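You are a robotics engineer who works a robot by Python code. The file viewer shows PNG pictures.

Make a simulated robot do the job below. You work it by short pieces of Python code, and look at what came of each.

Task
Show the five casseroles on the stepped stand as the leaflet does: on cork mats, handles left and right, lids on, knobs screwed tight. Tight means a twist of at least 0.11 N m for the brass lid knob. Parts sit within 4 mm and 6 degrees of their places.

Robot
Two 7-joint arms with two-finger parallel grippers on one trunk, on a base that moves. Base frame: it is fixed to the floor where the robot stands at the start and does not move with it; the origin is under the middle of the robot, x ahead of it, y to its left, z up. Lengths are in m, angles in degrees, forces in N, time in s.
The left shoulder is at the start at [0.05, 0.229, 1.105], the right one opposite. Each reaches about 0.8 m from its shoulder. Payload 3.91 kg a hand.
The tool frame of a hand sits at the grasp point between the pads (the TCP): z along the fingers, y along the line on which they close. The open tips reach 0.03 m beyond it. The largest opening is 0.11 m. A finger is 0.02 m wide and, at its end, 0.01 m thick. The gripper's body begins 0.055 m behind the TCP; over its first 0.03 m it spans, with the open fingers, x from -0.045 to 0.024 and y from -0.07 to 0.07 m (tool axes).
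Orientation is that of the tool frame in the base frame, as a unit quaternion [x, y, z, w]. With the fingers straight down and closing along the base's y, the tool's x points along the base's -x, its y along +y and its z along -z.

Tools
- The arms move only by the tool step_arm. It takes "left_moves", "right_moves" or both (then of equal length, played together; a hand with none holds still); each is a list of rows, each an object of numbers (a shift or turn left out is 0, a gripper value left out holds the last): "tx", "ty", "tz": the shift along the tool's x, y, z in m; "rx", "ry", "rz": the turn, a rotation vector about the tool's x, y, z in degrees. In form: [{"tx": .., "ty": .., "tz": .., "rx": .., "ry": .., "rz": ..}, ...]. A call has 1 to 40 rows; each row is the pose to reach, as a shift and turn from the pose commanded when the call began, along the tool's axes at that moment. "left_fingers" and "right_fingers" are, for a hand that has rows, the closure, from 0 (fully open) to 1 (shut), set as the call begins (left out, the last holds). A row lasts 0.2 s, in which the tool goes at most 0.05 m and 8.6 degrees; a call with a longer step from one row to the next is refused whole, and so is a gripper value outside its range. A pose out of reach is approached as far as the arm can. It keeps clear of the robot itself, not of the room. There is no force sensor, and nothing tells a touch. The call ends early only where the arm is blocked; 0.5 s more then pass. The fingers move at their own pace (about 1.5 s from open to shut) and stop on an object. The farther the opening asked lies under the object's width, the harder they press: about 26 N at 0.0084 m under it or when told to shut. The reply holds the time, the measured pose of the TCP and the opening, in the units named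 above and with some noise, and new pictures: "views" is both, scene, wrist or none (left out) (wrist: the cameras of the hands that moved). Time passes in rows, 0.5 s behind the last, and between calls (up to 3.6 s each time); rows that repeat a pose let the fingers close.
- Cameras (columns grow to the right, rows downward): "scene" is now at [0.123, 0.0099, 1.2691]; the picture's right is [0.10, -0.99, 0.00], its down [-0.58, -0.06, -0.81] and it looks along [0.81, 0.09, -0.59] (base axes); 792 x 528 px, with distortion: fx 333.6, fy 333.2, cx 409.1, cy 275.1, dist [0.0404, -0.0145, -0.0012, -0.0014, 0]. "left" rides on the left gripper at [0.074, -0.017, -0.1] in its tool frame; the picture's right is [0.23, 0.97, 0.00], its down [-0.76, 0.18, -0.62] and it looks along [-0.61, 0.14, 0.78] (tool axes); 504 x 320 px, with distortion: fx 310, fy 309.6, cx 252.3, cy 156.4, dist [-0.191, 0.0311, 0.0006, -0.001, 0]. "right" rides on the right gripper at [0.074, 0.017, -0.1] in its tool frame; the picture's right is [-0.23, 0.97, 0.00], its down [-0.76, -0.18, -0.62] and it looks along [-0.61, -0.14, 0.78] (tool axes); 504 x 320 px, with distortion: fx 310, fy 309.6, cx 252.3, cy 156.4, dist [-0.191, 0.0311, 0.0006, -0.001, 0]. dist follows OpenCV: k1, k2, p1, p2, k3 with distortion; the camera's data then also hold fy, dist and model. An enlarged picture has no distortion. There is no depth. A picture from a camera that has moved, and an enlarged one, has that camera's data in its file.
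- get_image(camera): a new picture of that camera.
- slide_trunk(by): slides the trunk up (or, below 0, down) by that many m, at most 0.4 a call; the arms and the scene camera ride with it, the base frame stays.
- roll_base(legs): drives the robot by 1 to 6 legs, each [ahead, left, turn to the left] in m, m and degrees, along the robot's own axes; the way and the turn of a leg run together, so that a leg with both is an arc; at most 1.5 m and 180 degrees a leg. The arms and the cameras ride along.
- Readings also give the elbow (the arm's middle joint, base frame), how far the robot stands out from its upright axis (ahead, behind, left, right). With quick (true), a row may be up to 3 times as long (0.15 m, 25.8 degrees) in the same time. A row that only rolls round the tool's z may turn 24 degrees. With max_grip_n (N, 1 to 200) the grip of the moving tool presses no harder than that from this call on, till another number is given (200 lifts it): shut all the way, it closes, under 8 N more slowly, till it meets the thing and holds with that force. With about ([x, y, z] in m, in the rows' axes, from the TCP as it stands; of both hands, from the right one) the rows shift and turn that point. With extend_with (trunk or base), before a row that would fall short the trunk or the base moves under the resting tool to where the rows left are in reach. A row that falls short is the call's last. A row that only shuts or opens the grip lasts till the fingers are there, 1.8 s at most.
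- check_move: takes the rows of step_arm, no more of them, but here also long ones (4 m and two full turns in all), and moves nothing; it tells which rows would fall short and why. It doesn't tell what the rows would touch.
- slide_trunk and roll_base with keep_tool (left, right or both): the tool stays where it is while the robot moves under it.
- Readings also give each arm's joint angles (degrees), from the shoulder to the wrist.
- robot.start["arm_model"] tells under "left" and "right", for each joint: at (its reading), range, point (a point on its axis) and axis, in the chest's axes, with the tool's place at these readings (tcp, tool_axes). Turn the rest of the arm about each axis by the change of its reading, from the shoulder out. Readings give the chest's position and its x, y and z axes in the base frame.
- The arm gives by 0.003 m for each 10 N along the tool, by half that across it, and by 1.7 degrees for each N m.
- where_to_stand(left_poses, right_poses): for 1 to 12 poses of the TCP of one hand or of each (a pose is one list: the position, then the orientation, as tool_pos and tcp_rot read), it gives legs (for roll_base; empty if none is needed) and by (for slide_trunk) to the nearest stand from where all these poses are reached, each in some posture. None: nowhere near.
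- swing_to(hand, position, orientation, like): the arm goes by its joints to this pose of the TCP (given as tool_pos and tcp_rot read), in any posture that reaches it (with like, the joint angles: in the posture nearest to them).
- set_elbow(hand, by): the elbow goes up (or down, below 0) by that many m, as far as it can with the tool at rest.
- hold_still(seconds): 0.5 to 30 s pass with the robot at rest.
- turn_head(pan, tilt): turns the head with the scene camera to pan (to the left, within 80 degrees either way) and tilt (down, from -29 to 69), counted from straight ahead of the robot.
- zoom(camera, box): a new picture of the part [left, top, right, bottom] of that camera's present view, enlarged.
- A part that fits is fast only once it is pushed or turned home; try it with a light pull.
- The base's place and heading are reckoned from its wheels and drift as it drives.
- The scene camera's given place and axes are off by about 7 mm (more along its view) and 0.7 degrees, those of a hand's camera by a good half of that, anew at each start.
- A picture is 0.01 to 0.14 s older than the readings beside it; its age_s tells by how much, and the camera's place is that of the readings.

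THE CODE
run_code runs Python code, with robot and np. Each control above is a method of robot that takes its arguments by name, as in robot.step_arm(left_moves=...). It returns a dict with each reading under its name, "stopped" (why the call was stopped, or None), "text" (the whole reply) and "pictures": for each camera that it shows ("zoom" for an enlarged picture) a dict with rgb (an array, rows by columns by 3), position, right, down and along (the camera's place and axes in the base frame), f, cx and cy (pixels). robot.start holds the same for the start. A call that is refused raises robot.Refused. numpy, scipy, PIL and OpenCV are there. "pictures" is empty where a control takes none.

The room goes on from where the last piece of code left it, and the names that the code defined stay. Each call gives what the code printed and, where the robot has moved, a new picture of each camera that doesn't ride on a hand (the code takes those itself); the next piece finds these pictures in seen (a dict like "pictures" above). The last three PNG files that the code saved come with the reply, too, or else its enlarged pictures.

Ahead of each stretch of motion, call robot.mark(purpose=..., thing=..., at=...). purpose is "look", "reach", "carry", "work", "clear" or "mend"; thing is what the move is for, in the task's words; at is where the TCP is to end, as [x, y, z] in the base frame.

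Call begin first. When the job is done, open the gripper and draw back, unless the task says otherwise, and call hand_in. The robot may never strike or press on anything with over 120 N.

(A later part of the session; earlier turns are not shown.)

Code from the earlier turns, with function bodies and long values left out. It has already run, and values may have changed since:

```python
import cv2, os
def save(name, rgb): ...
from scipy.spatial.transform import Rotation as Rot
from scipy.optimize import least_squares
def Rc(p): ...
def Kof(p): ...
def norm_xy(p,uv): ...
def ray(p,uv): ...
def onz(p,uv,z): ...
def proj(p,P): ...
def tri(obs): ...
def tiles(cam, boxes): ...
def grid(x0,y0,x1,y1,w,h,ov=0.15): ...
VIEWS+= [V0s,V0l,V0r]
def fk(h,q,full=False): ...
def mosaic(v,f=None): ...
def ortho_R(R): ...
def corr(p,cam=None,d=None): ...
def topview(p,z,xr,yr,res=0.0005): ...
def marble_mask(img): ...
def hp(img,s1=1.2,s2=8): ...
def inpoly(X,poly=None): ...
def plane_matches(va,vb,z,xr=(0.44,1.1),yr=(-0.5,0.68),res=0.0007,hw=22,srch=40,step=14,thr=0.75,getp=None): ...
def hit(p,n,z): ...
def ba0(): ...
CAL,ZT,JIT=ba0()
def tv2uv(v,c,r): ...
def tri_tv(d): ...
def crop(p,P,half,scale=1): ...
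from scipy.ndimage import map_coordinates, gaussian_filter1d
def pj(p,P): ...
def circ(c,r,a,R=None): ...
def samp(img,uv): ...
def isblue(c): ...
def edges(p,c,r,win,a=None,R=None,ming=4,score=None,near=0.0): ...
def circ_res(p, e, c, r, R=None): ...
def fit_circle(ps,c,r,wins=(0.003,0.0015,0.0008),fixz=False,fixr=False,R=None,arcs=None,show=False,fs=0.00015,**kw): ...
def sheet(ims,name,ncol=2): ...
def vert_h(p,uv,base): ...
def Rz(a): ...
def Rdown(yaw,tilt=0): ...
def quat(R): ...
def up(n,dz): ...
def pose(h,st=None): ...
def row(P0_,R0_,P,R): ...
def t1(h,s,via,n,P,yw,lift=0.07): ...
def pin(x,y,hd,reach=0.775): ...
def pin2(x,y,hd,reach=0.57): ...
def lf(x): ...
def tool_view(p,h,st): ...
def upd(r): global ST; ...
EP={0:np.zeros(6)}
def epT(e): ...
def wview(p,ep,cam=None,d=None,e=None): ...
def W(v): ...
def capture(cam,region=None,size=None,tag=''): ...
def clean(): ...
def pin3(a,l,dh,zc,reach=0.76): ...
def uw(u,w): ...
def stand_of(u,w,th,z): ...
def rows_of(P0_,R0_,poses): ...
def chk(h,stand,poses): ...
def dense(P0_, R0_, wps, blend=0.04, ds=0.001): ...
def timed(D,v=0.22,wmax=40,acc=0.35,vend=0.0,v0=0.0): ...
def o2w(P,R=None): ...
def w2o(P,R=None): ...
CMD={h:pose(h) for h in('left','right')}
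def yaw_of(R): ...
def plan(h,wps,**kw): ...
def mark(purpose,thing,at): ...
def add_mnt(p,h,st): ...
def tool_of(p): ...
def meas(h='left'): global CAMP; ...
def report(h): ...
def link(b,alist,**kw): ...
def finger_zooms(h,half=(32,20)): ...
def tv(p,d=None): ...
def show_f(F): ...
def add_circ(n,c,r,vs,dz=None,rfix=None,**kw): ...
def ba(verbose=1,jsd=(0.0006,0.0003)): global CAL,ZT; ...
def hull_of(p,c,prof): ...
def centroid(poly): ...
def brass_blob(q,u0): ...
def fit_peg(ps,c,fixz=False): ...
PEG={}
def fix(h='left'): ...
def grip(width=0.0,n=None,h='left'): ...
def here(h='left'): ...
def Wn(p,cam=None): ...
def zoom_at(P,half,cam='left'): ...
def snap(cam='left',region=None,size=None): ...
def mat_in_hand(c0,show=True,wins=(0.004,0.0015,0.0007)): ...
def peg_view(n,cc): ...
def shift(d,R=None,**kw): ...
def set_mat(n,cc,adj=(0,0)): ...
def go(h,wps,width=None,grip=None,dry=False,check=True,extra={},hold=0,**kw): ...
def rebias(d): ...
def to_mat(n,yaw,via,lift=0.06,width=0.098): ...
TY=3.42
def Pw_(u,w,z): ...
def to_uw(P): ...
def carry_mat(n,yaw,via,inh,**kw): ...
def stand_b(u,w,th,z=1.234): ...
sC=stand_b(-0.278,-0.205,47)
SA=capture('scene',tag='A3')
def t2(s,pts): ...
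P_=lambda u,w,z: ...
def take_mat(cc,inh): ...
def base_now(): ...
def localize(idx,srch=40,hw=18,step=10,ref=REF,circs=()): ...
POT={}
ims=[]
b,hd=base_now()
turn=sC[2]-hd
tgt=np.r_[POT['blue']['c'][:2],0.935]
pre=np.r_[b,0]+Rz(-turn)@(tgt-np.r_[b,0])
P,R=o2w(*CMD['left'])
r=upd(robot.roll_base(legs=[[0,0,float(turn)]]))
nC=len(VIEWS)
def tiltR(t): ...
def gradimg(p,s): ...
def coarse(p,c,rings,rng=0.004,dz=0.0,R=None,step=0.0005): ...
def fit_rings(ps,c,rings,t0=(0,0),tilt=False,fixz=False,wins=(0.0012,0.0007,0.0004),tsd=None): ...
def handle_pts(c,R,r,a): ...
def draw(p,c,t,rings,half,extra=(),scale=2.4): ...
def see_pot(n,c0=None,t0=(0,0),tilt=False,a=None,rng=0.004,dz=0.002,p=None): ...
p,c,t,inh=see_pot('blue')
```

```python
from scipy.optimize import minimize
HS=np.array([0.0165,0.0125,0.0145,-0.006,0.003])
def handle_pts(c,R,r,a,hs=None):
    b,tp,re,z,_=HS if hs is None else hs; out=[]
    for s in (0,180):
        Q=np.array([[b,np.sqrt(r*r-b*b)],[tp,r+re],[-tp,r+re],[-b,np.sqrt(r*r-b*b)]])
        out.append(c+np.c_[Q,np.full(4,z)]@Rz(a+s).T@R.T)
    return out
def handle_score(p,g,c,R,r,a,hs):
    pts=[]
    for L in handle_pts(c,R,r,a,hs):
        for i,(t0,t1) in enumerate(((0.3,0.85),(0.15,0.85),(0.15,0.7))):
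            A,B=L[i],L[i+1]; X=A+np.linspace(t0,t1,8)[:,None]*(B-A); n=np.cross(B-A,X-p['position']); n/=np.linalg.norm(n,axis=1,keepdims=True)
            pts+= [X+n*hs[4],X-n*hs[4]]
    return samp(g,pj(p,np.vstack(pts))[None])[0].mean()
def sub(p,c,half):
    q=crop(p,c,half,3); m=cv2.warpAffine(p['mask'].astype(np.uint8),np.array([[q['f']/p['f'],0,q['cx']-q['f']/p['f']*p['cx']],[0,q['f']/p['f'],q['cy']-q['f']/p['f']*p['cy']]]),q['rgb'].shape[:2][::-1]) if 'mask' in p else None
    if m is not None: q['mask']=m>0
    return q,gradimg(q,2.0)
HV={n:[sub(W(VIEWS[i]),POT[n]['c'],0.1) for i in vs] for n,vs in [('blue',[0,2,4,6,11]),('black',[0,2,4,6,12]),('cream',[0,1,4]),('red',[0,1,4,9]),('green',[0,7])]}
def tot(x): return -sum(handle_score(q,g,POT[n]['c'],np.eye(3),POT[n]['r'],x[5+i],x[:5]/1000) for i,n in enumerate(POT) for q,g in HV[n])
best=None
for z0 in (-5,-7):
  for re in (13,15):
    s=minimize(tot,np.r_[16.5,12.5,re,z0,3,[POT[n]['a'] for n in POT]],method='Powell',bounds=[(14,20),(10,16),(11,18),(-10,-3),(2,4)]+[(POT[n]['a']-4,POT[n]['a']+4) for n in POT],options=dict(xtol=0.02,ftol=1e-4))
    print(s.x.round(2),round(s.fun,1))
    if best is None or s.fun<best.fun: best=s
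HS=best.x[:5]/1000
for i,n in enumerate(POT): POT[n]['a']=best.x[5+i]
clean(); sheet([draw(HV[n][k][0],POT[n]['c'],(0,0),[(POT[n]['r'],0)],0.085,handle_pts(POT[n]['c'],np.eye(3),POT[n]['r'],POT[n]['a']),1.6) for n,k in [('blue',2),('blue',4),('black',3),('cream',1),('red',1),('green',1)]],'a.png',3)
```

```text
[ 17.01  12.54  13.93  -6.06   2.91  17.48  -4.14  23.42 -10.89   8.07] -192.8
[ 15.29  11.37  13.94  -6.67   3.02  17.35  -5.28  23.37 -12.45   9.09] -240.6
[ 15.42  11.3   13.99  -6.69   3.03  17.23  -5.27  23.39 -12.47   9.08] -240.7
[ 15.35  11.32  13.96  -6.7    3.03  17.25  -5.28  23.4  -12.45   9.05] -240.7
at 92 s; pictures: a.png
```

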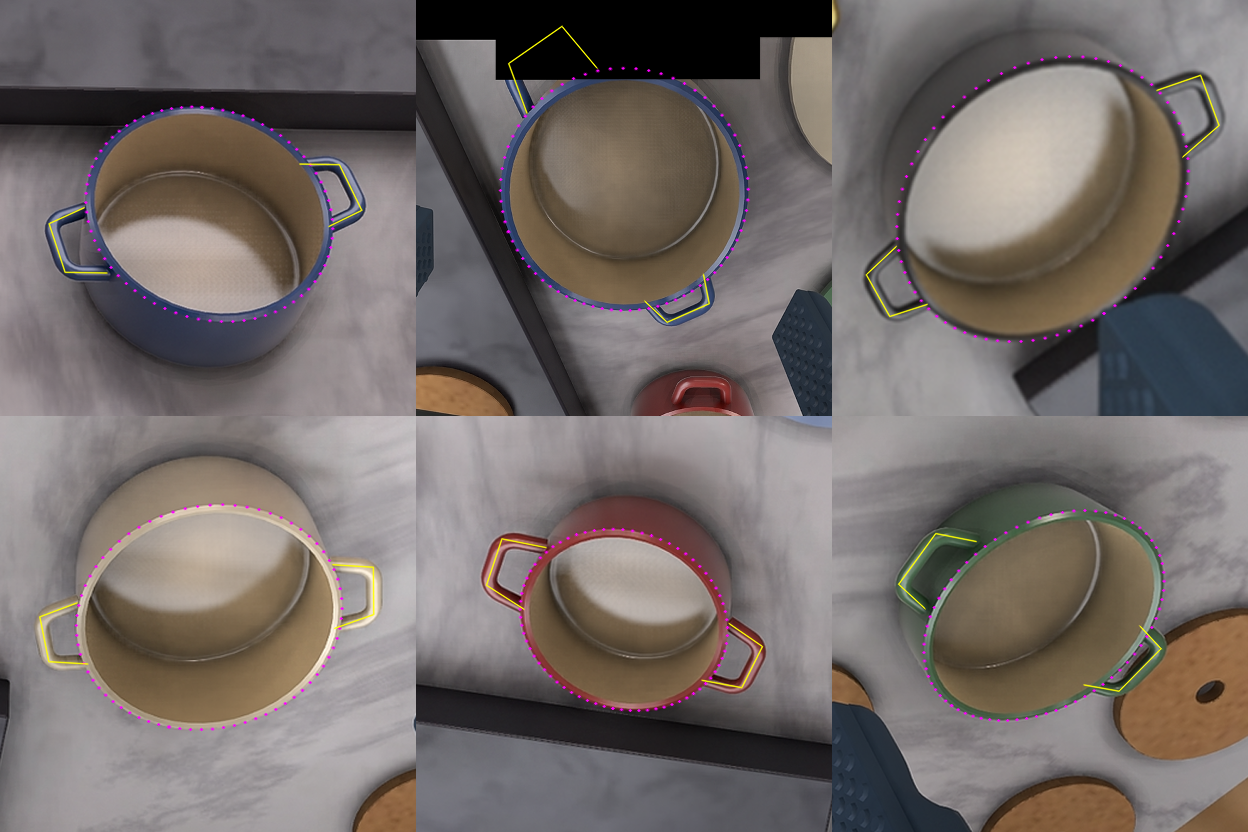

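```python
def see_pot(n,c0=None,t0=(0,0),tilt=False,a=None,rng=0.004,dz=0.002,p=None,arng=6):
    O=POT[n]; p=p or snap(); rings=[(O['r'],0),(O['r']-0.0035,0)]
    c=coarse(p,O['c'] if c0 is None else np.asarray(c0),rings,rng,dz,tiltR(t0))
    c,t,k=fit_rings([p],c,rings,t0,tilt); P,R=here()
    q,g=sub(p,c,0.11); a0=O['a'] if a is None else a; A=a0+np.arange(-arng,arng+.01,0.2)
    S=[handle_score(q,g,c,tiltR(t),O['r'],x,HS) for x in A]; a=A[int(np.argmax(S))]
    print(n,c,'tilt',np.degrees(t).round(2),'handles %.1f (%.1f/%.1f)'%(a,max(S),np.median(S)),k,'in tool mm',(R.T@(c-P)*1000).round(1))
    clean(); save('a.png',p['rgb'][::2,::2]); save('b.png',draw(p,c,t,rings,O['r']+0.03,handle_pts(c,tiltR(t),O['r'],a)))
    return dict(p=p,c=c,t=t,a=a,inh=R.T@(c-P),k=k,P=P,R=R)
def err(): return meas()[0]-CMD['left'][0]
P,R=here()
shift(R@(inh-[0,0.0005,0.026]),Rdown(65),v=0.12,acc=0.25)
o=see_pot('blue'); assert np.abs(o['inh'][:2]).max()<0.004 and o['k'][1]>150 and err()[2]<0.003
shift(o['R']@(o['inh']-[0,0.0005,-0.002]),v=0.08,acc=0.25)
grip(0.0,200)
o=see_pot('blue')
```

```text
t 93.7 world [ 0.7065 -0.0887  0.8725] yaw 64.80 meas-cmd mm [-0.1 -1.6  0.4] deg [ 0.04  0.09 -0.2 ] w 0.11 
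   q [54.6, 97.2, -95.6, 123.6, -111.7, 54.4, -38.2] elbow [0.6317, 0.1434, 1.2439] chest z 1.2334 
blue [ 0.7065 -0.0883  0.847 ] tilt [0. 0.] handles 17.4 (11.5/7.8) (236, 220) in tool mm [-0.3  0.2 25.6]
t 94.7 world [ 0.7093 -0.0881  0.8444] yaw 64.86 meas-cmd mm [ 2.3 -1.1 -0.1] deg [ 0.01  0.02 -0.14] w 0.11 
   q [52.2, 93.5, -97.6, 119.8, -114.5, 50.6, -36.4] elbow [0.6453, 0.1345, 1.2282] chest z 1.2334 
t 95.8 world [ 0.7089 -0.0879  0.8443] yaw 64.86 meas-cmd mm [ 1.9 -1.  -0.2] deg [ 0.03  0.06 -0.14] w 0.0994 
   q [52.2, 93.6, -97.6, 119.9, -114.5, 50.6, -36.4] elbow [0.6453, 0.1345, 1.2282] chest z 1.2334 
blue [ 0.7082 -0.0881  0.8466] tilt [0. 0.] handles 17.6 (8.5/5.2) (180, 173) in tool mm [ 0.5  0.5 -2.3]
at 96 s; pictures: scene, a.png, b.png
```

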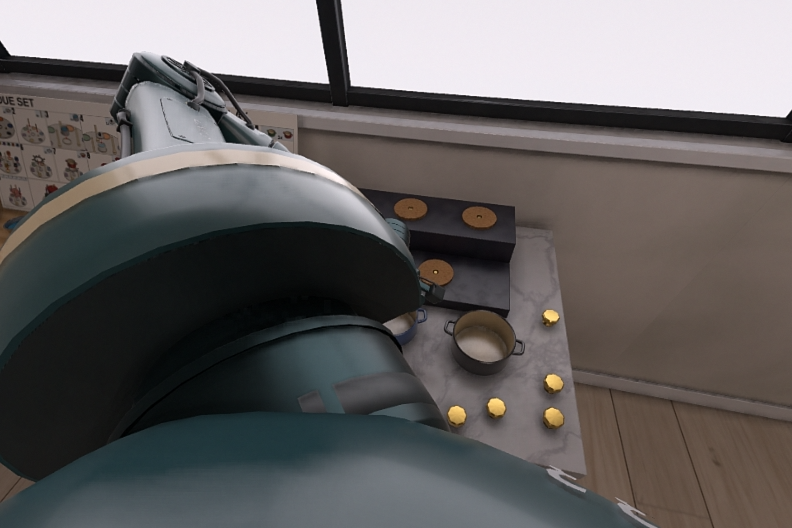

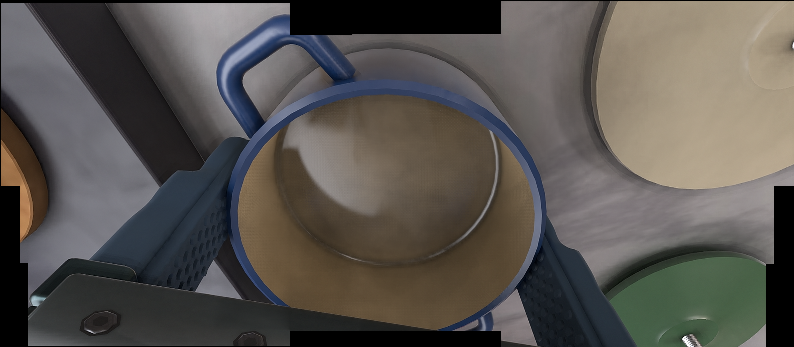

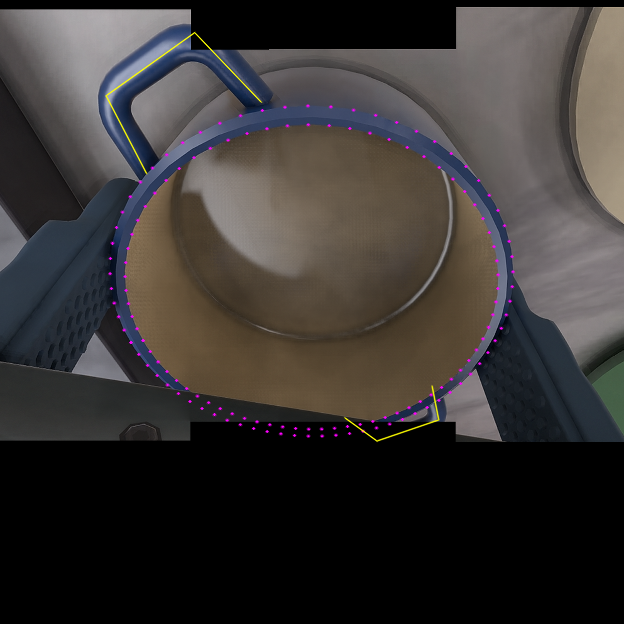

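```python
MAT={}
VIEWS.append(SA); iSA=len(VIEWS)-1
for n,vs in [('B1',[iSA]),('F1',[iSA]),('F2',[iSA,12]),('B2',[12]),('B3',[12])]:
    for i in vs:
        pp=W(VIEWS[i]); c0=PEG[n].copy(); c0[2]=ZT+0.008+(0.03 if n[0]=='F' else 0.09)
        c,r,info=fit_circle([pp],c0,0.0399,fixr=True,fixz=True,wins=(0.003,0.0012,0.0006)); ch,rh,_=fit_circle([pp],c,0.0062,fixr=True,fixz=True,wins=(0.001,0.0006))
        pg,e,_=fit_peg([pp],PEG[n],True) if False else (PEG[n],0,0)
        print(n,i,((c-PEG[n])[:2]*1000).round(1),info)
    MAT[n]=c0
def cmdw(): return o2w(*CMD['left'])
def pot_target(n,o,dz):
    O=POT[n]; Rp=tiltR(o['t'])@Rz(o['a']); Rrel=o['R'].T@Rp
    R=Rz(TY)@Rrel.T; c=MAT[O['peg']]+[0,0,O['H']+dz]
    return c-R@o['inh'],R
T,R=pot_target('blue',o,0.006); print(T,yaw_of(R))
P,R0_=cmdw()
mark('carry','blue casserole',T-[0,0,0.006])
go('left',[(P+[0,0,0.10],R0_,0.06),(Pw_(0.33,0.02,0.975),Rdown(57),0.06),(T+[0,0,0.025],R,0.022),(T,R)],v=0.2,acc=0.3)
P,R=here(); o=see_pot('blue',P+R@o['inh'],tilt=True,a=TY)
```

```text
B1 13 [0.1 0.3] [(120, 118)]
F1 13 [0.4 0.2] [(120, 113)]
F2 13 [-0.9 -0.1] [(120, 117)]
F2 12 [-0.8 -0.2] [(83, 74)]
B2 12 [ 0.1 -0.1] [(77, 67)]
B3 12 [-0.7  0.5] [(120, 120)]
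[0.9758 0.1139 0.9477] 50.62907155172042
t 99.4 world [0.9763 0.1136 0.9486] yaw 50.57 meas-cmd mm [ 0.4 -0.2  0.8] deg [ 0.07  0.22 -0.06] w 0.0994 
   q [60.6, 81.2, -78.4, 37.4, -78.6, 76.1, -131.3] elbow [0.6845, 0.0894, 1.2083] chest z 1.236 
blue [0.9756 0.1137 0.9508] tilt [0.14 0.23] handles 3.2 (4.2/3.1) (181, 175) in tool mm [ 0.4  0.5 -2.3]
at 99 s; pictures: scene, a.png, b.png
```

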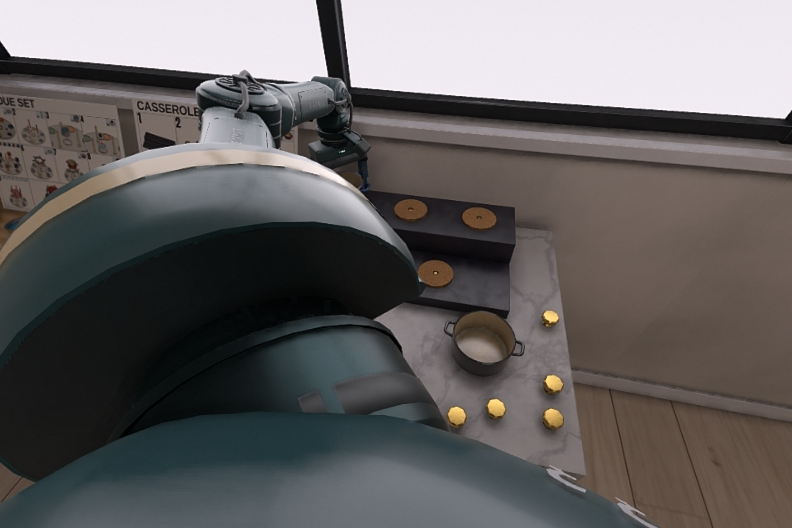

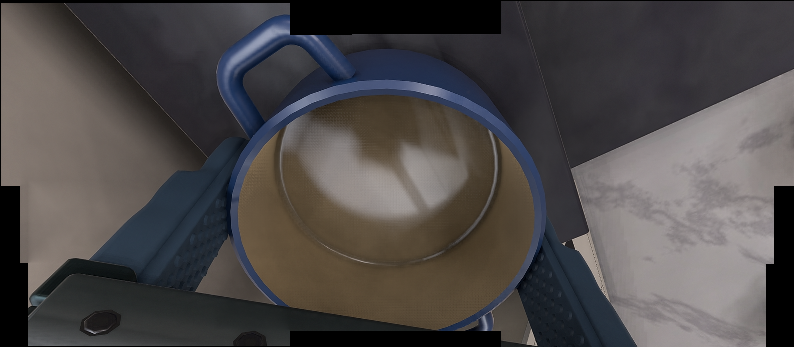

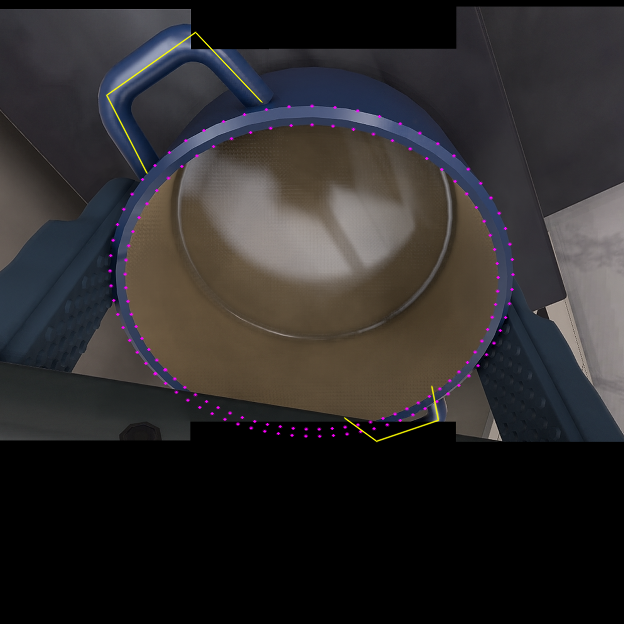

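```python
zb_,zf_=ZT+0.09,ZT+0.03
LINES={'bf':((0.412,-0.32,zb_),(0.412,0.16,zb_)),'bb':((0.552,-0.32,zb_),(0.552,0.16,zb_)),'bl':((0.42,0.1675,zb_),(0.545,0.1675,zb_)),'br':((0.42,-0.3275,zb_),(0.545,-0.3275,zb_)),
       'ff':((0.272,-0.32,zf_),(0.272,0.16,zf_)),'fl':((0.28,0.1675,zf_),(0.405,0.1675,zf_)),'fr':((0.28,-0.3275,zf_),(0.405,-0.3275,zf_))}
def line_off(p,n,rng=0.005):
    A,B=(Pw_(*x) for x in LINES[n]); d=(B-A)/np.linalg.norm(B-A); nn=Rz(TY)@([1,0,0] if n[1] in 'fb' else [0,1,0])
    X=A+np.linspace(0,1,200)[:,None]*(B-A); s=np.arange(-rng,rng+1e-9,0.0001)
    Q=X[:,None]+s[None,:,None]*nn; front=((Q-p['position'])@p['along']).min(1)>0.03
    u=pj(p,Q.reshape(-1,3)).reshape(len(X),-1,2); ok=front&(samp(p['mask'].astype(np.float32),u).min(1)>0.99)
    if ok.sum()<6: return None
    prof=samp(p['rgb'],u[ok]); g=np.linalg.norm(gaussian_filter1d(prof,2.5,axis=1,order=1),axis=2); g=np.minimum(g/(np.median(g,axis=1,keepdims=True)+0.05),12)
    m=g.mean(0); k=m[4:-4].argmax()+4
    return round(float(s[k]*1000),1),round(float(m[k]/np.median(m)),1),int(ok.sum())
def stand_check(p): print({n:v for n in LINES if (v:=line_off(p,n)) and v[1]>1.6})
for i in (4,5,iSA,12): stand_check(W(VIEWS[i]))
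stand_check(o['p'])
```

```text
{'bf': (1.2, 6.5, 200), 'bb': (-1.7, 17.3, 200), 'bl': (1.9, 16.1, 200), 'br': (-1.6, 18.5, 200), 'ff': (1.4, 16.7, 200), 'fl': (2.2, 15.8, 200), 'fr': (-1.9, 17.7, 200)}
{'bf': (0.2, 12.4, 200), 'bb': (-0.5, 4.5, 200), 'bl': (2.2, 14.2, 200), 'br': (-2.2, 11.2, 200), 'ff': (0.5, 5.2, 56), 'fl': (2.4, 11.3, 132), 'fr': (-2.0, 10.3, 200)}
{'bf': (1.2, 5.8, 200), 'bb': (-1.7, 17.8, 200), 'bl': (2.0, 16.5, 200), 'br': (-1.7, 16.8, 200), 'ff': (1.4, 16.0, 200), 'fl': (2.2, 15.4, 200), 'fr': (-2.0, 17.2, 200)}
{'bf': (1.3, 3.1, 174), 'bb': (-1.1, 6.1, 196), 'br': (-2.3, 17.6, 200), 'ff': (1.3, 6.8, 158), 'fr': (-2.3, 12.2, 200)}
{'bf': (-0.2, 12.9, 43), 'bb': (0.1, 5.2, 75), 'bl': (3.6, 1.7, 200), 'fl': (3.5, 16.7, 197)}
at 99 s; pictures: none, as the robot has not moved
```

```python
def set_pot(n,o,adj=(0,0),press=0.0012,R=None):
    O=POT[n]; d=MAT[O['peg']]+[0,0,O['H']-press]-o['c']; d[:2]+=adj
    shift(d,R,v=0.025,acc=0.1)
    P,R=here(); return see_pot(n,P+R@o['inh'],tilt=True,a=TY)
o=set_pot('blue',o,adj=(0.0,0.0007)); stand_check(o['p'])
```

```text
t 100.4 world [0.9764 0.1146 0.9429] yaw 50.63 meas-cmd mm [ 1.  -0.1  3.2] deg [0.05 0.02 0.  ] w 0.0994 
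   q [59.5, 80.5, -78.5, 36.2, -77.6, 75.3, -132.0] elbow [0.6837, 0.0844, 1.2075] chest z 1.2367 
blue [0.9757 0.1147 0.9451] tilt [0.12 0.03] handles 3.2 (4.1/3.1) (180, 174) in tool mm [ 0.4  0.5 -2.3]
{'bf': (0.3, 13.4, 42), 'bb': (0.3, 4.4, 75), 'fl': (3.9, 16.4, 189)}
at 100 s; pictures: scene, a.png, b.png
```

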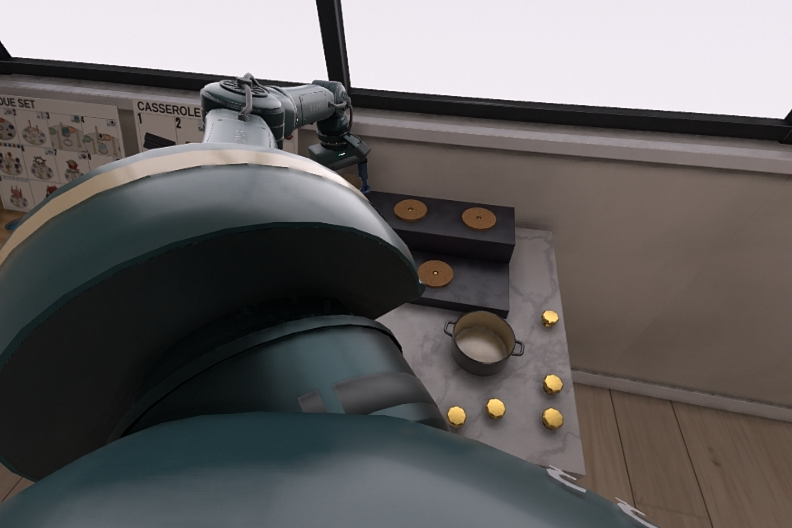

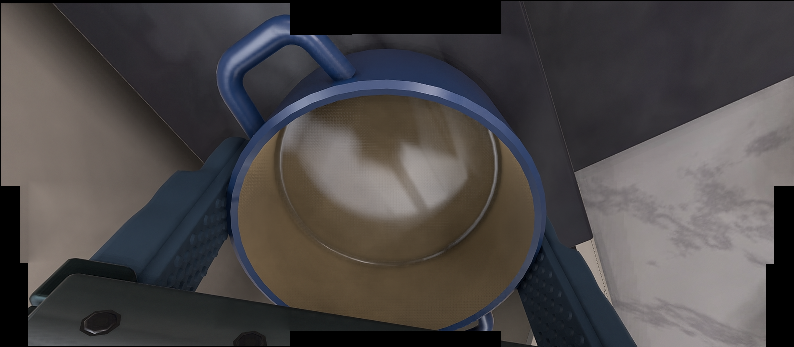

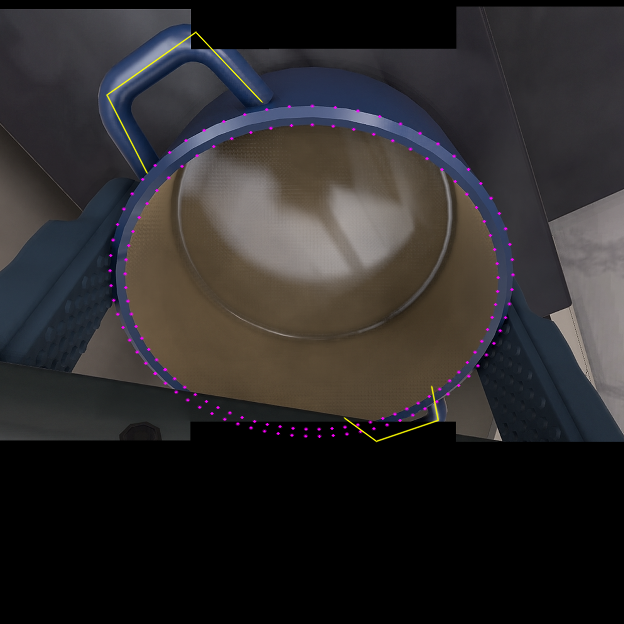

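```python
POT['blue'].update(c=MAT['B1']+[0,0,0.047],a=TY)
def rim_grasp(n,c,a,dphi=0):
    O=POT[n]; yaw=a+90+dphi; R=Rdown(yaw); inh=np.array([0,-(O['r']-0.0022)+0.0005,0.03-(O['H']-0.012)])
    return c-R@inh,R,inh
Tg,Rg,want=rim_grasp('black',POT['black']['c'],POT['black']['a'])
P,R=cmdw(); mark('reach','black casserole',Tg)
go('left',[(P+[0,0,0.075],R,0.035),(Pw_(0.3,-0.1,0.99),Rdown(68),0.1),(Tg+[0,0,0.085],Rg)],width=0.11,hold=2)
o=see_pot('black')
```

```text
t 105.0 world [ 0.6458 -0.2617  0.9262] yaw 84.74 meas-cmd mm [ 0.4 -1.4  0.4] deg [ 0.07 -0.16  0.01] w 0.1102 
   q [63.3, 68.3, -86.6, 129.8, -111.6, 80.2, 11.7] elbow [0.7129, 0.0314, 1.1752] chest z 1.2325 
black [ 0.7014 -0.2663  0.8538] tilt [0. 0.] handles -5.7 (8.9/6.5) (161, 158) in tool mm [ -0.4 -55.6  72.5]
at 105 s; pictures: scene, a.png, b.png
```

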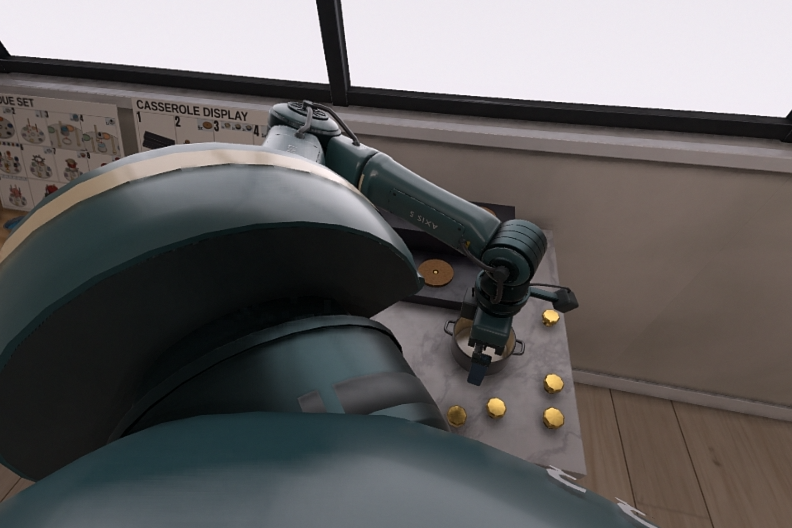

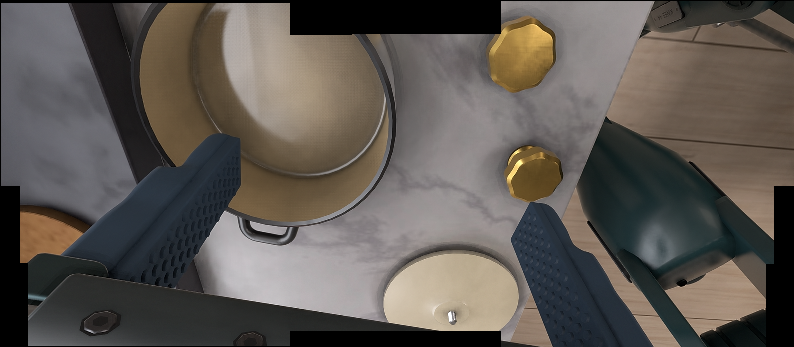

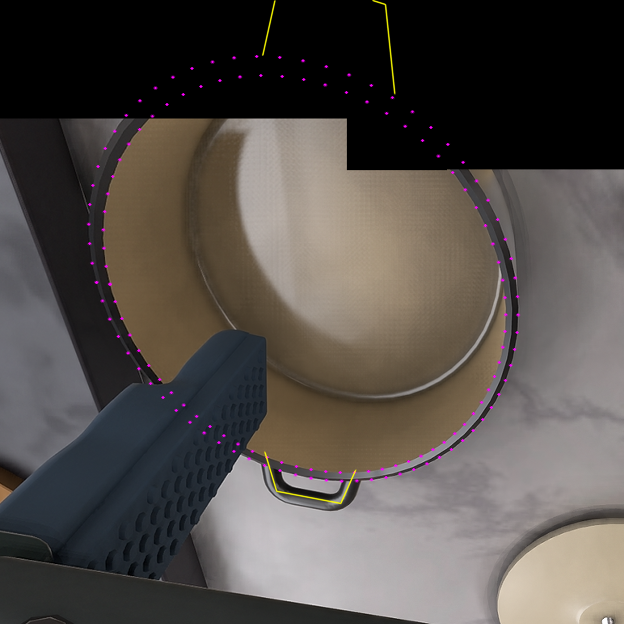

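```python
def take_rim(n,o,want):
    shift(o['R']@(o['inh']-[want[0],want[1],0.026]),v=0.07,acc=0.25,width=0.04)
    o=see_pot(n); assert np.abs((o['inh']-want)[:2]).max()<0.005 and o['k'][1]>110 and err()[2]<0.003
    shift(o['R']@(o['inh']-want),v=0.08,acc=0.25)
    grip(0.0,200)
    return see_pot(n,tilt=True)
o=take_rim('black',o,want)
```

```text
t 106.5 world [ 0.6461 -0.2598  0.8784] yaw 84.61 meas-cmd mm [ 0.3  0.1 -0.8] deg [ 0.06 -0.06 -0.11] w 0.0397 
   q [58.1, 65.9, -89.3, 125.0, -117.7, 74.9, 11.3] elbow [0.7112, 0.0244, 1.1576] chest z 1.2325 
black [ 0.7004 -0.2649  0.8524] tilt [0. 0.] handles -6.1 (4.2/3.5) (176, 162) in tool mm [ -0.  -54.5  26.1]
t 107.8 world [ 0.6451 -0.2601  0.8412] yaw 84.68 meas-cmd mm [ 0.1 -0.3  0.4] deg [ 0.11 -0.15 -0.05] w 0.0397 
   q [55.8, 63.2, -93.3, 120.3, -122.0, 69.9, 11.9] elbow [0.7114, 0.0126, 1.1423] chest z 1.233 
t 108.8 world [ 0.6455 -0.2598  0.8406] yaw 84.79 meas-cmd mm [ 0.5  0.  -0.2] deg [ 0.04 -1.16  0.07] w 0.0034 
   q [55.8, 63.2, -93.3, 120.7, -123.1, 70.3, 12.7] elbow [0.7114, 0.0126, 1.1423] chest z 1.233 
black [ 0.6993 -0.2645  0.853 ] tilt [0.22 0.57] handles -11.1 (0.1/0.0) (81, 77) in tool mm [ -0.1 -54.3 -11.3]
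at 109 s; pictures: scene, a.png, b.png
```

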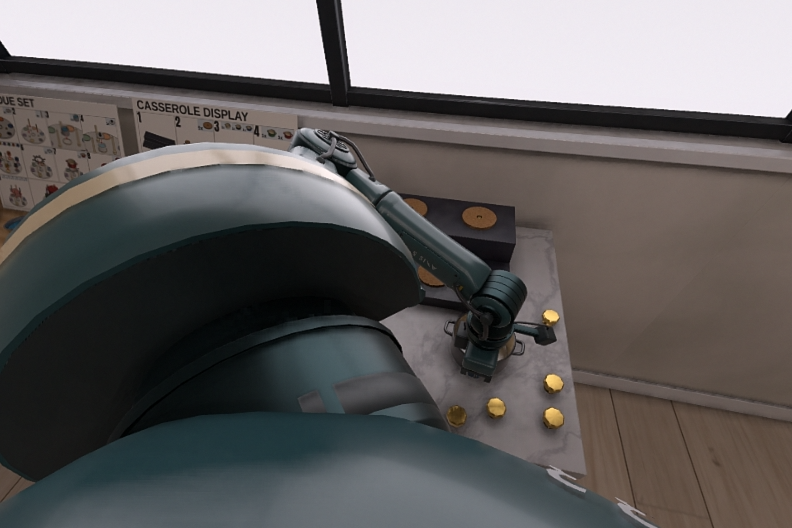

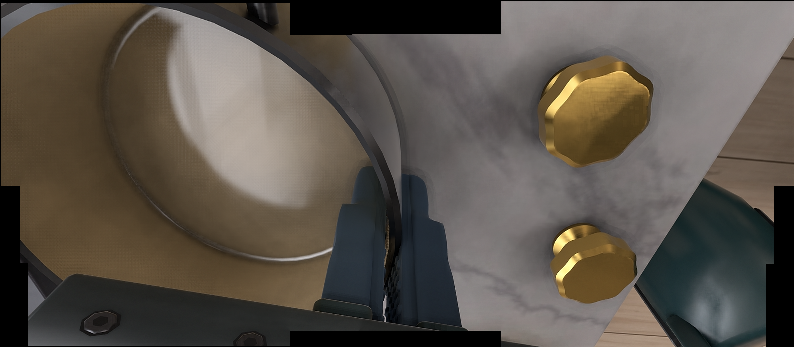

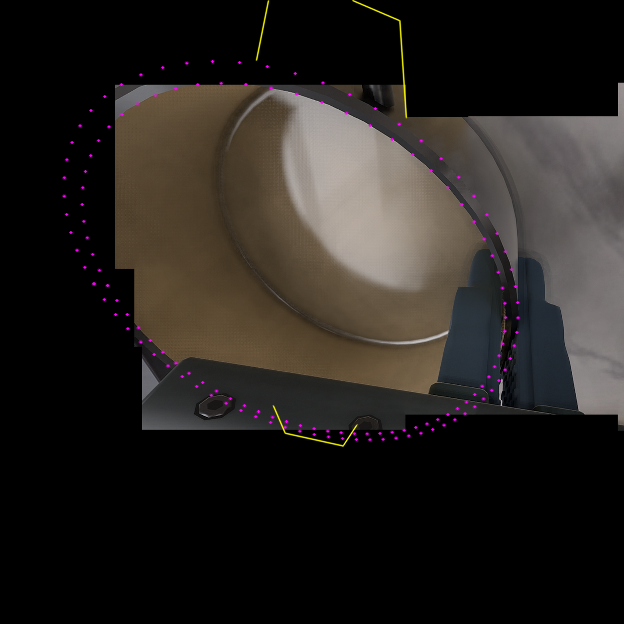

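```python
def scene_at(P,half):
    z=zoom_at(P,half,'scene'); z['mask']=np.ones(z['rgb'].shape[:2],bool); return z
def handles_in(p,n,c,t,a0,arng=8):
    q,g=sub(p,c,0.1); A=a0+np.arange(-arng,arng+.01,0.2); S=[handle_score(q,g,c,tiltR(t),POT[n]['r'],x,HS) for x in A]
    return A[int(np.argmax(S))],max(S),np.median(S)
zs=scene_at(o['c'],0.08); print(handles_in(zs,'black',o['c'],(0,0),-5.3))
o['a']=-5.3; o['t']=np.zeros(2); o['R']=Rg
T,R=pot_target('black',o,0.018); print(T,yaw_of(R))
P,R0_=cmdw(); mark('carry','black casserole',T-[0,0,0.018])
go('left',[(P+[0,0,0.11],R0_,0.07),(Pw_(0.29,-0.15,0.985),Rdown(90),0.06),(T+[0,0,0.02],R,0.02),(T,R)],v=0.18,acc=0.25)
P,R=here(); o=see_pot('black',P+R@o['inh'],tilt=True,a=TY,dz=0.006)
zs=scene_at(o['c'],0.09); save('c.png',draw(zs,o['c'],o['t'],[(0.058,0),(0.058,-0.054)],0.09,handle_pts(o['c'],tiltR(o['t']),0.058,TY)))
```

```text
(np.float64(-4.899999999999992), np.float32(14.17246), np.float32(9.369489))
[ 0.9308 -0.0545  0.958 ] 93.44228581099098
t 113.4 world [ 0.9308 -0.055   0.9586] yaw 93.35 meas-cmd mm [ 0.  -0.5  0.6] deg [-0.22  0.06 -0.1 ] w 0.0034 
   q [63.3, 84.1, -76.0, 75.2, -89.2, 77.1, -52.2] elbow [0.6783, 0.0951, 1.2164] chest z 1.2341 
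black [ 0.9852 -0.0516  0.9707] tilt [0.94 1.27] handles -2.6 (0.1/0.0) (77, 71) in tool mm [ -0.2 -54.4 -12.1]
at 113 s; pictures: scene, a.png, b.png, c.png
```

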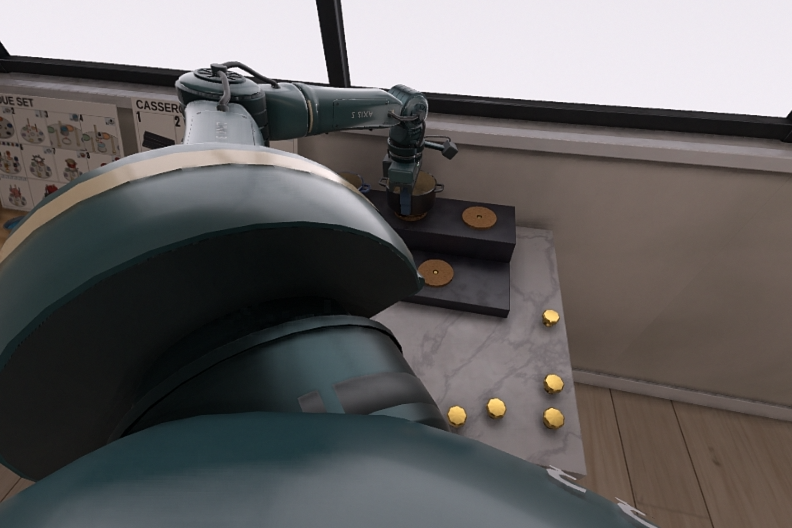

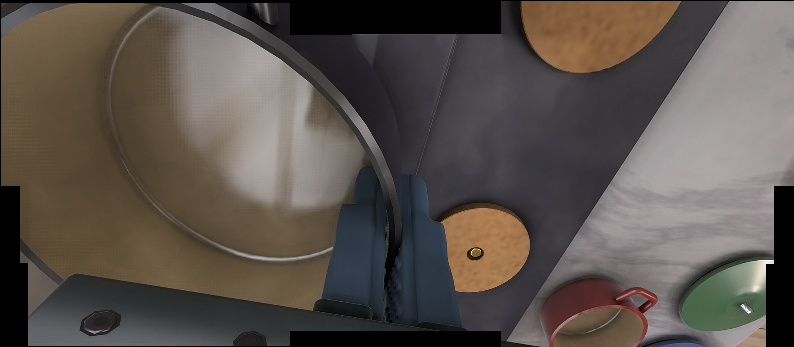

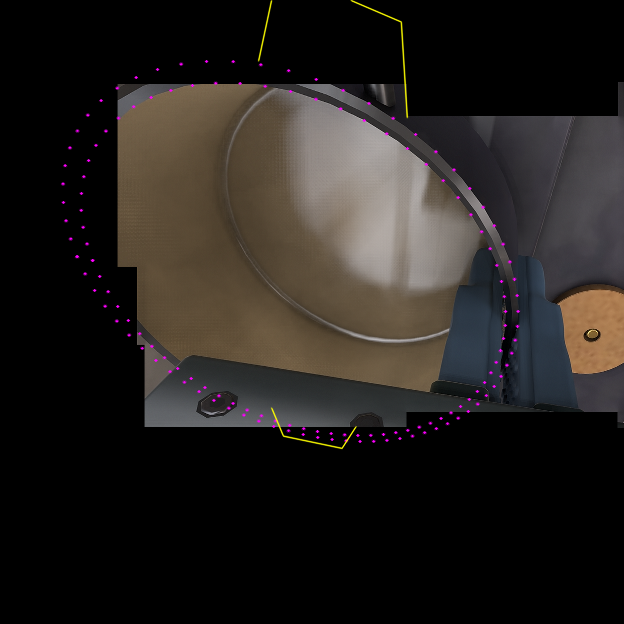

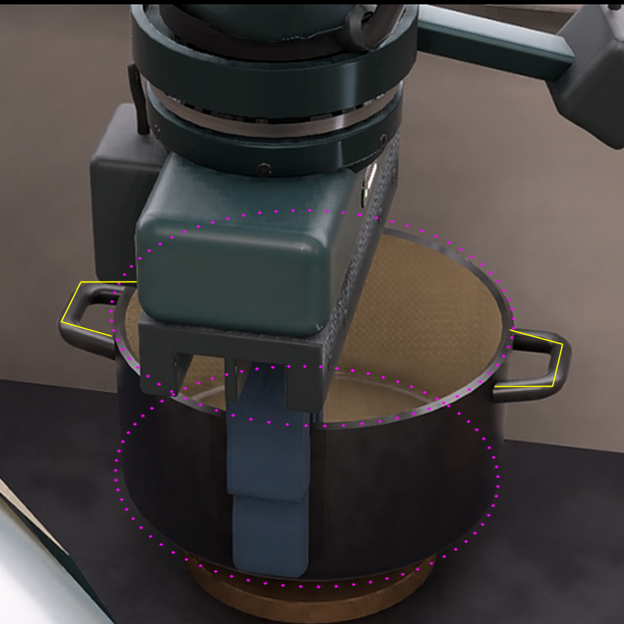

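```python
MC={n:MAT[n]+np.r_[d,0]/1000 for n,d in dict(B1=(0.1,0.3),F1=(0.4,0.2),F2=(-0.85,-0.15),B2=(0.1,-0.1),B3=(-0.7,0.5)).items()}
def mat_check(p,names,fixz=True):
    out=[]
    for n in names:
        c=coarse(p,MC[n],[(0.0399,0)],0.004); c,r,info=fit_circle([p],c,0.0399,fixr=True,fixz=fixz,wins=(0.0012,0.0006)); print(n,'seen-map mm',((c-MC[n])*1000).round(1),info); out.append(c-MC[n])
    return out
mat_check(o['p'],['F1','F2']); mat_check(o['p'],['F1'],False); stand_check(o['p'])
print('red',fit_circle([o['p']],POT['red']['c'],0.0385,fixr=True,fixz=True,wins=(0.002,0.001))[0]-POT['red']['c'])
c2,t2_,k=fit_rings([zs],coarse(zs,o['c'],[(0.058,0),(0.0545,0)],0.005),[(0.058,0),(0.0545,0)],o['t'],fixz=True); print('scene pot',c2,k,handles_in(zs,'black',c2,o['t'],TY))
zs2=scene_at(MC['B3'],0.06); mat_check(zs2,['B3'])
```

```text
F1 seen-map mm [-0.4 -0.1  0. ] [(82, 81)]
F2 seen-map mm [-0.3 -0.4  0. ] [(52, 51)]
F1 seen-map mm [ 0.  -0.4  0.6] [(82, 81)]
{'bf': (-0.7, 2.3, 74), 'ff': (-0.1, 11.7, 115)}
red [-0.0014  0.0002  0.    ]
scene pot [ 0.9834 -0.0521  0.9707] (154, 70) (np.float64(8.220000000000011), np.float32(9.419846), np.float32(7.674427))
B3 seen-map mm [-0.7 -0.5  0. ] [(120, 120)]
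at 113 s; pictures: 1145_zoom.png
```

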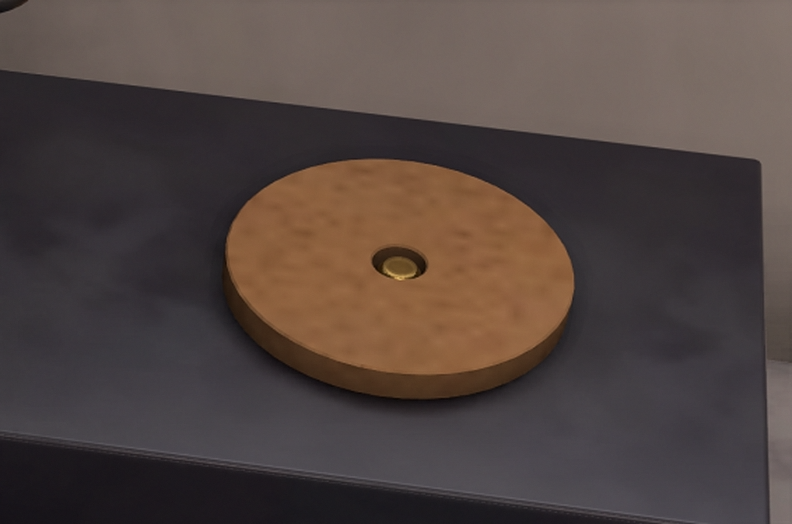

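```python
def joint_pot(n,o,zs,a0):
    O=POT[n]; rings=[(O['r'],0),(O['r']-0.0035,0)]; best=None
    for t0 in ((0,0),(0,0.02),(0,-0.02),(0,0.04),tuple(o['t'])):
        c,t,k=fit_rings([o['p'],zs],o['c'],rings,t0,True,wins=(0.0015,0.001,0.0007,0.0004))
        if best is None or k[1]>best[2][1]: best=(c,t,k)
    c,t,k=best; a=handles_in(zs,n,c,t,a0); print(c,np.degrees(t),k,a)
    save('c.png',draw(zs,c,t,[(O['r'],0),(O['r']-0.0035,0),(O['r'],-O['H'])],0.085,handle_pts(c,tiltR(t),O['r'],a[0]),3)); save('b.png',draw(o['p'],c,t,rings,O['r']+0.03))
    return dict(o,c=c,t=t,a=a[0],inh=o['R'].T@(c-o['P']))
clean(); o2=joint_pot('black',o,zs,TY)
```

```text
[ 0.9856 -0.0518  0.9682] [-0.2002  1.8815] (238, 145) (np.float64(3.6200000000000063), np.float32(11.770493), np.float32(7.353344))
at 113 s; pictures: c.png, b.png
```

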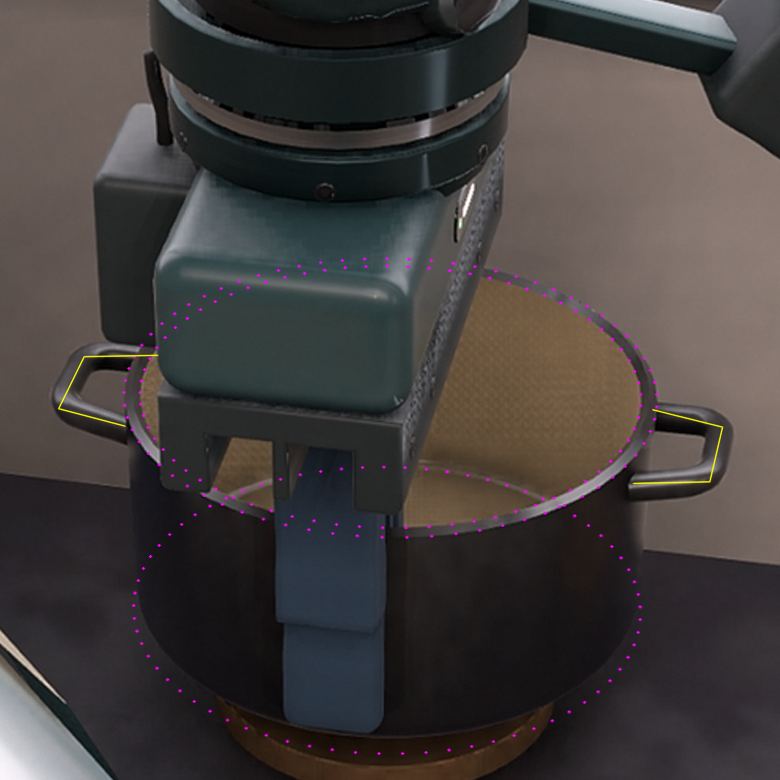

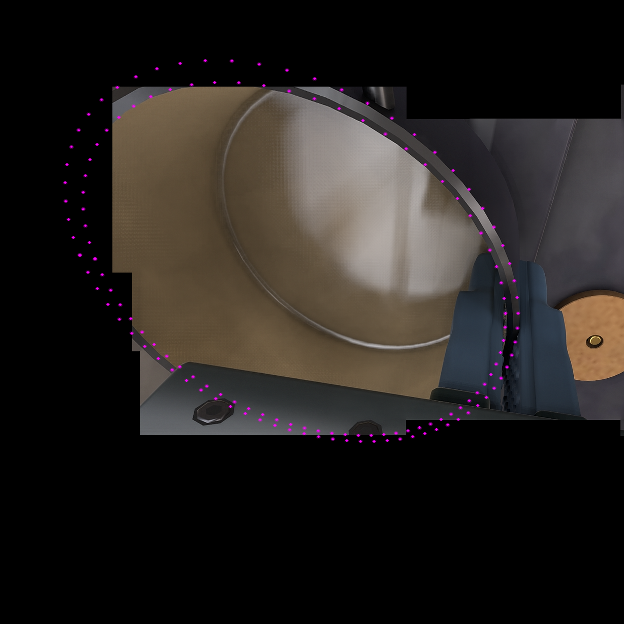

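```python
def move_rel(o,T,R,via=(),**kw):
    # bring the measured tool pose (o['P'],o['R']) to (T,R), as a relative move of the commanded pose
    Pc,Rc_=cmdw(); f=lambda T_,R_:(Pc+T_-o['P'],R_@o['R'].T@Rc_)
    return go('left',[f(v[0],v[1])+tuple(v[2:]) for v in via]+[f(T,R)],**kw)
T,R=pot_target('black',o2,-0.001)
move_rel(o2,T,R,via=[(T+[0,0,0.006],R,0.004)],v=0.03,acc=0.1)
P,R=here(); o=see_pot('black',P+R@o2['inh'],tilt=True,a=TY); zs=scene_at(o['c'],0.09); o2=joint_pot('black',o,zs,TY)
```

```text
t 114.7 world [ 0.9308 -0.0528  0.9389] yaw 93.31 meas-cmd mm [0.2 0.8 0.6] deg [0.18 0.08 0.07] w 0.0034 
   q [61.0, 84.2, -77.2, 76.2, -90.3, 72.4, -50.9] elbow [0.6756, 0.0981, 1.2133] chest z 1.2342 
black [ 0.9846 -0.0496  0.9516] tilt [0.2  0.05] handles -2.6 (0.3/0.1) (80, 71) in tool mm [ -0.1 -54.4 -11. ]
[ 0.9843 -0.0499  0.9527] [0.364  1.0624] (204, 123) (np.float64(8.820000000000013), np.float32(6.7590995), np.float32(5.134146))
at 115 s; pictures: scene, a.png, c.png, b.png
```

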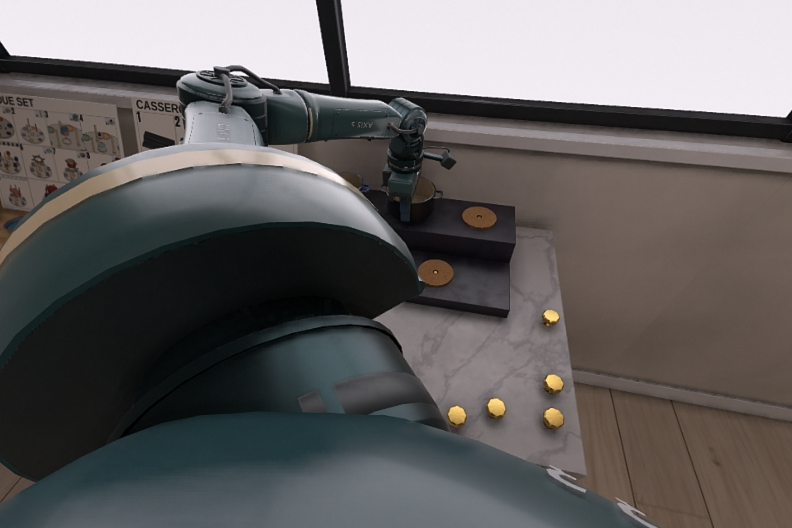

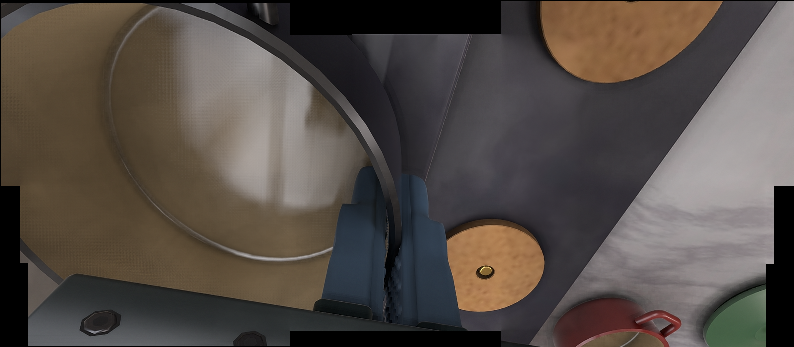

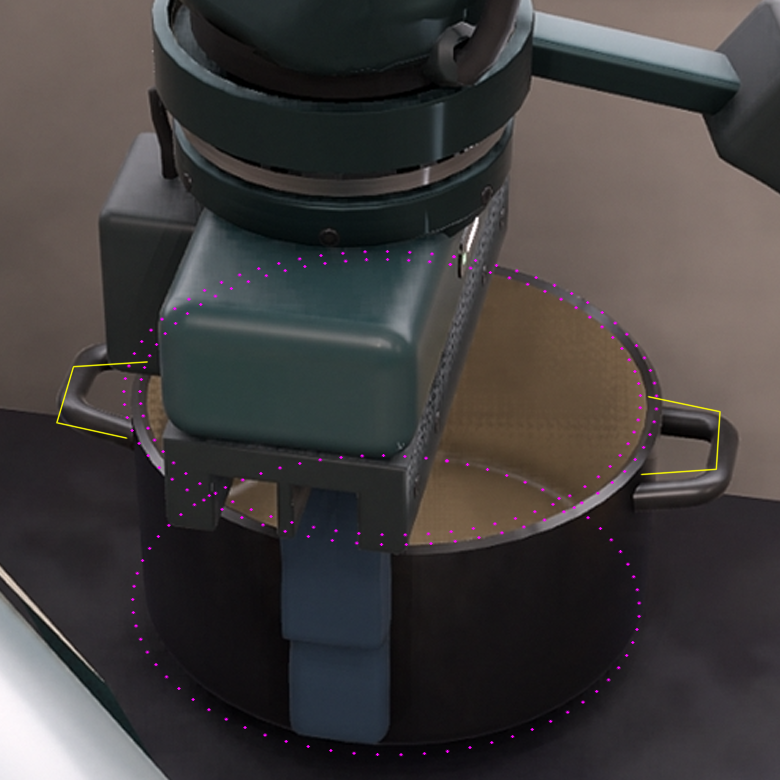

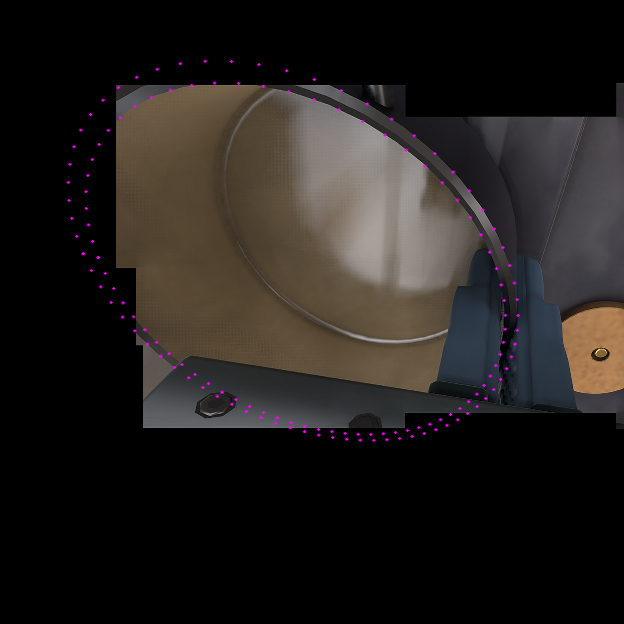

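```python
def anchor_off(ps,marks,zsd=0.0012):
    # marks: list of (view index, centre, radius); returns the shift of the camera that puts them on the map
    obs=[]
    for i,c0,r in marks:
        p=ps[i]; c=coarse(p,c0,[(r,0)],0.004); c,_,info=fit_circle([p],c,r,fixr=True,fixz=True,wins=(0.0012,0.0006)); e=edges(p,c,r,0.0005)
        if len(e)>15: obs.append((p,e,c0,r))
    f=lambda d:np.concatenate([circ_res(p,e,c0-d,r) for p,e,c0,r in obs]+[[d[2]/zsd*0.0002]])
    d=least_squares(f,np.zeros(3),loss='soft_l1',f_scale=0.0002,x_scale=0.001).x
    return least_squares(f,d,loss='cauchy',f_scale=0.0002,x_scale=0.001).x
def moved(p,d): return dict(p,position=p['position']+d)
dh=anchor_off([o['p']],[(0,MC['F1'],0.0399),(0,MC['F2'],0.0399)]); print('hand',dh*1000,'pot',o['c']+dh,'off',(o['c']+dh-MAT['B2']-[0,0,0.0543])*1000)
def scene_anchor(names=('B3','F2')):
    Z=[scene_at(MC[n],0.06) for n in names]; d=anchor_off(Z,[(i,MC[n],0.0399) for i,n in enumerate(names)]); return d
ds=scene_anchor(); print('scene',ds*1000)
clean(); o2=joint_pot('black',dict(o,p=moved(o['p'],dh),c=o['c']+dh),moved(zs,ds),TY)
```

```text
hand [-0.6951 -0.9778 -0.4812] pot [ 0.9839 -0.0506  0.9511] off [-1.0509  0.4924 -0.2086]
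scene [-0.0871  0.4983  0.5328]
[ 0.984  -0.0509  0.9519] [0.0775 0.0966] (235, 180) (np.float64(3.420000000000007), np.float32(7.9773955), np.float32(5.694796))
at 115 s; pictures: c.png, b.png
```

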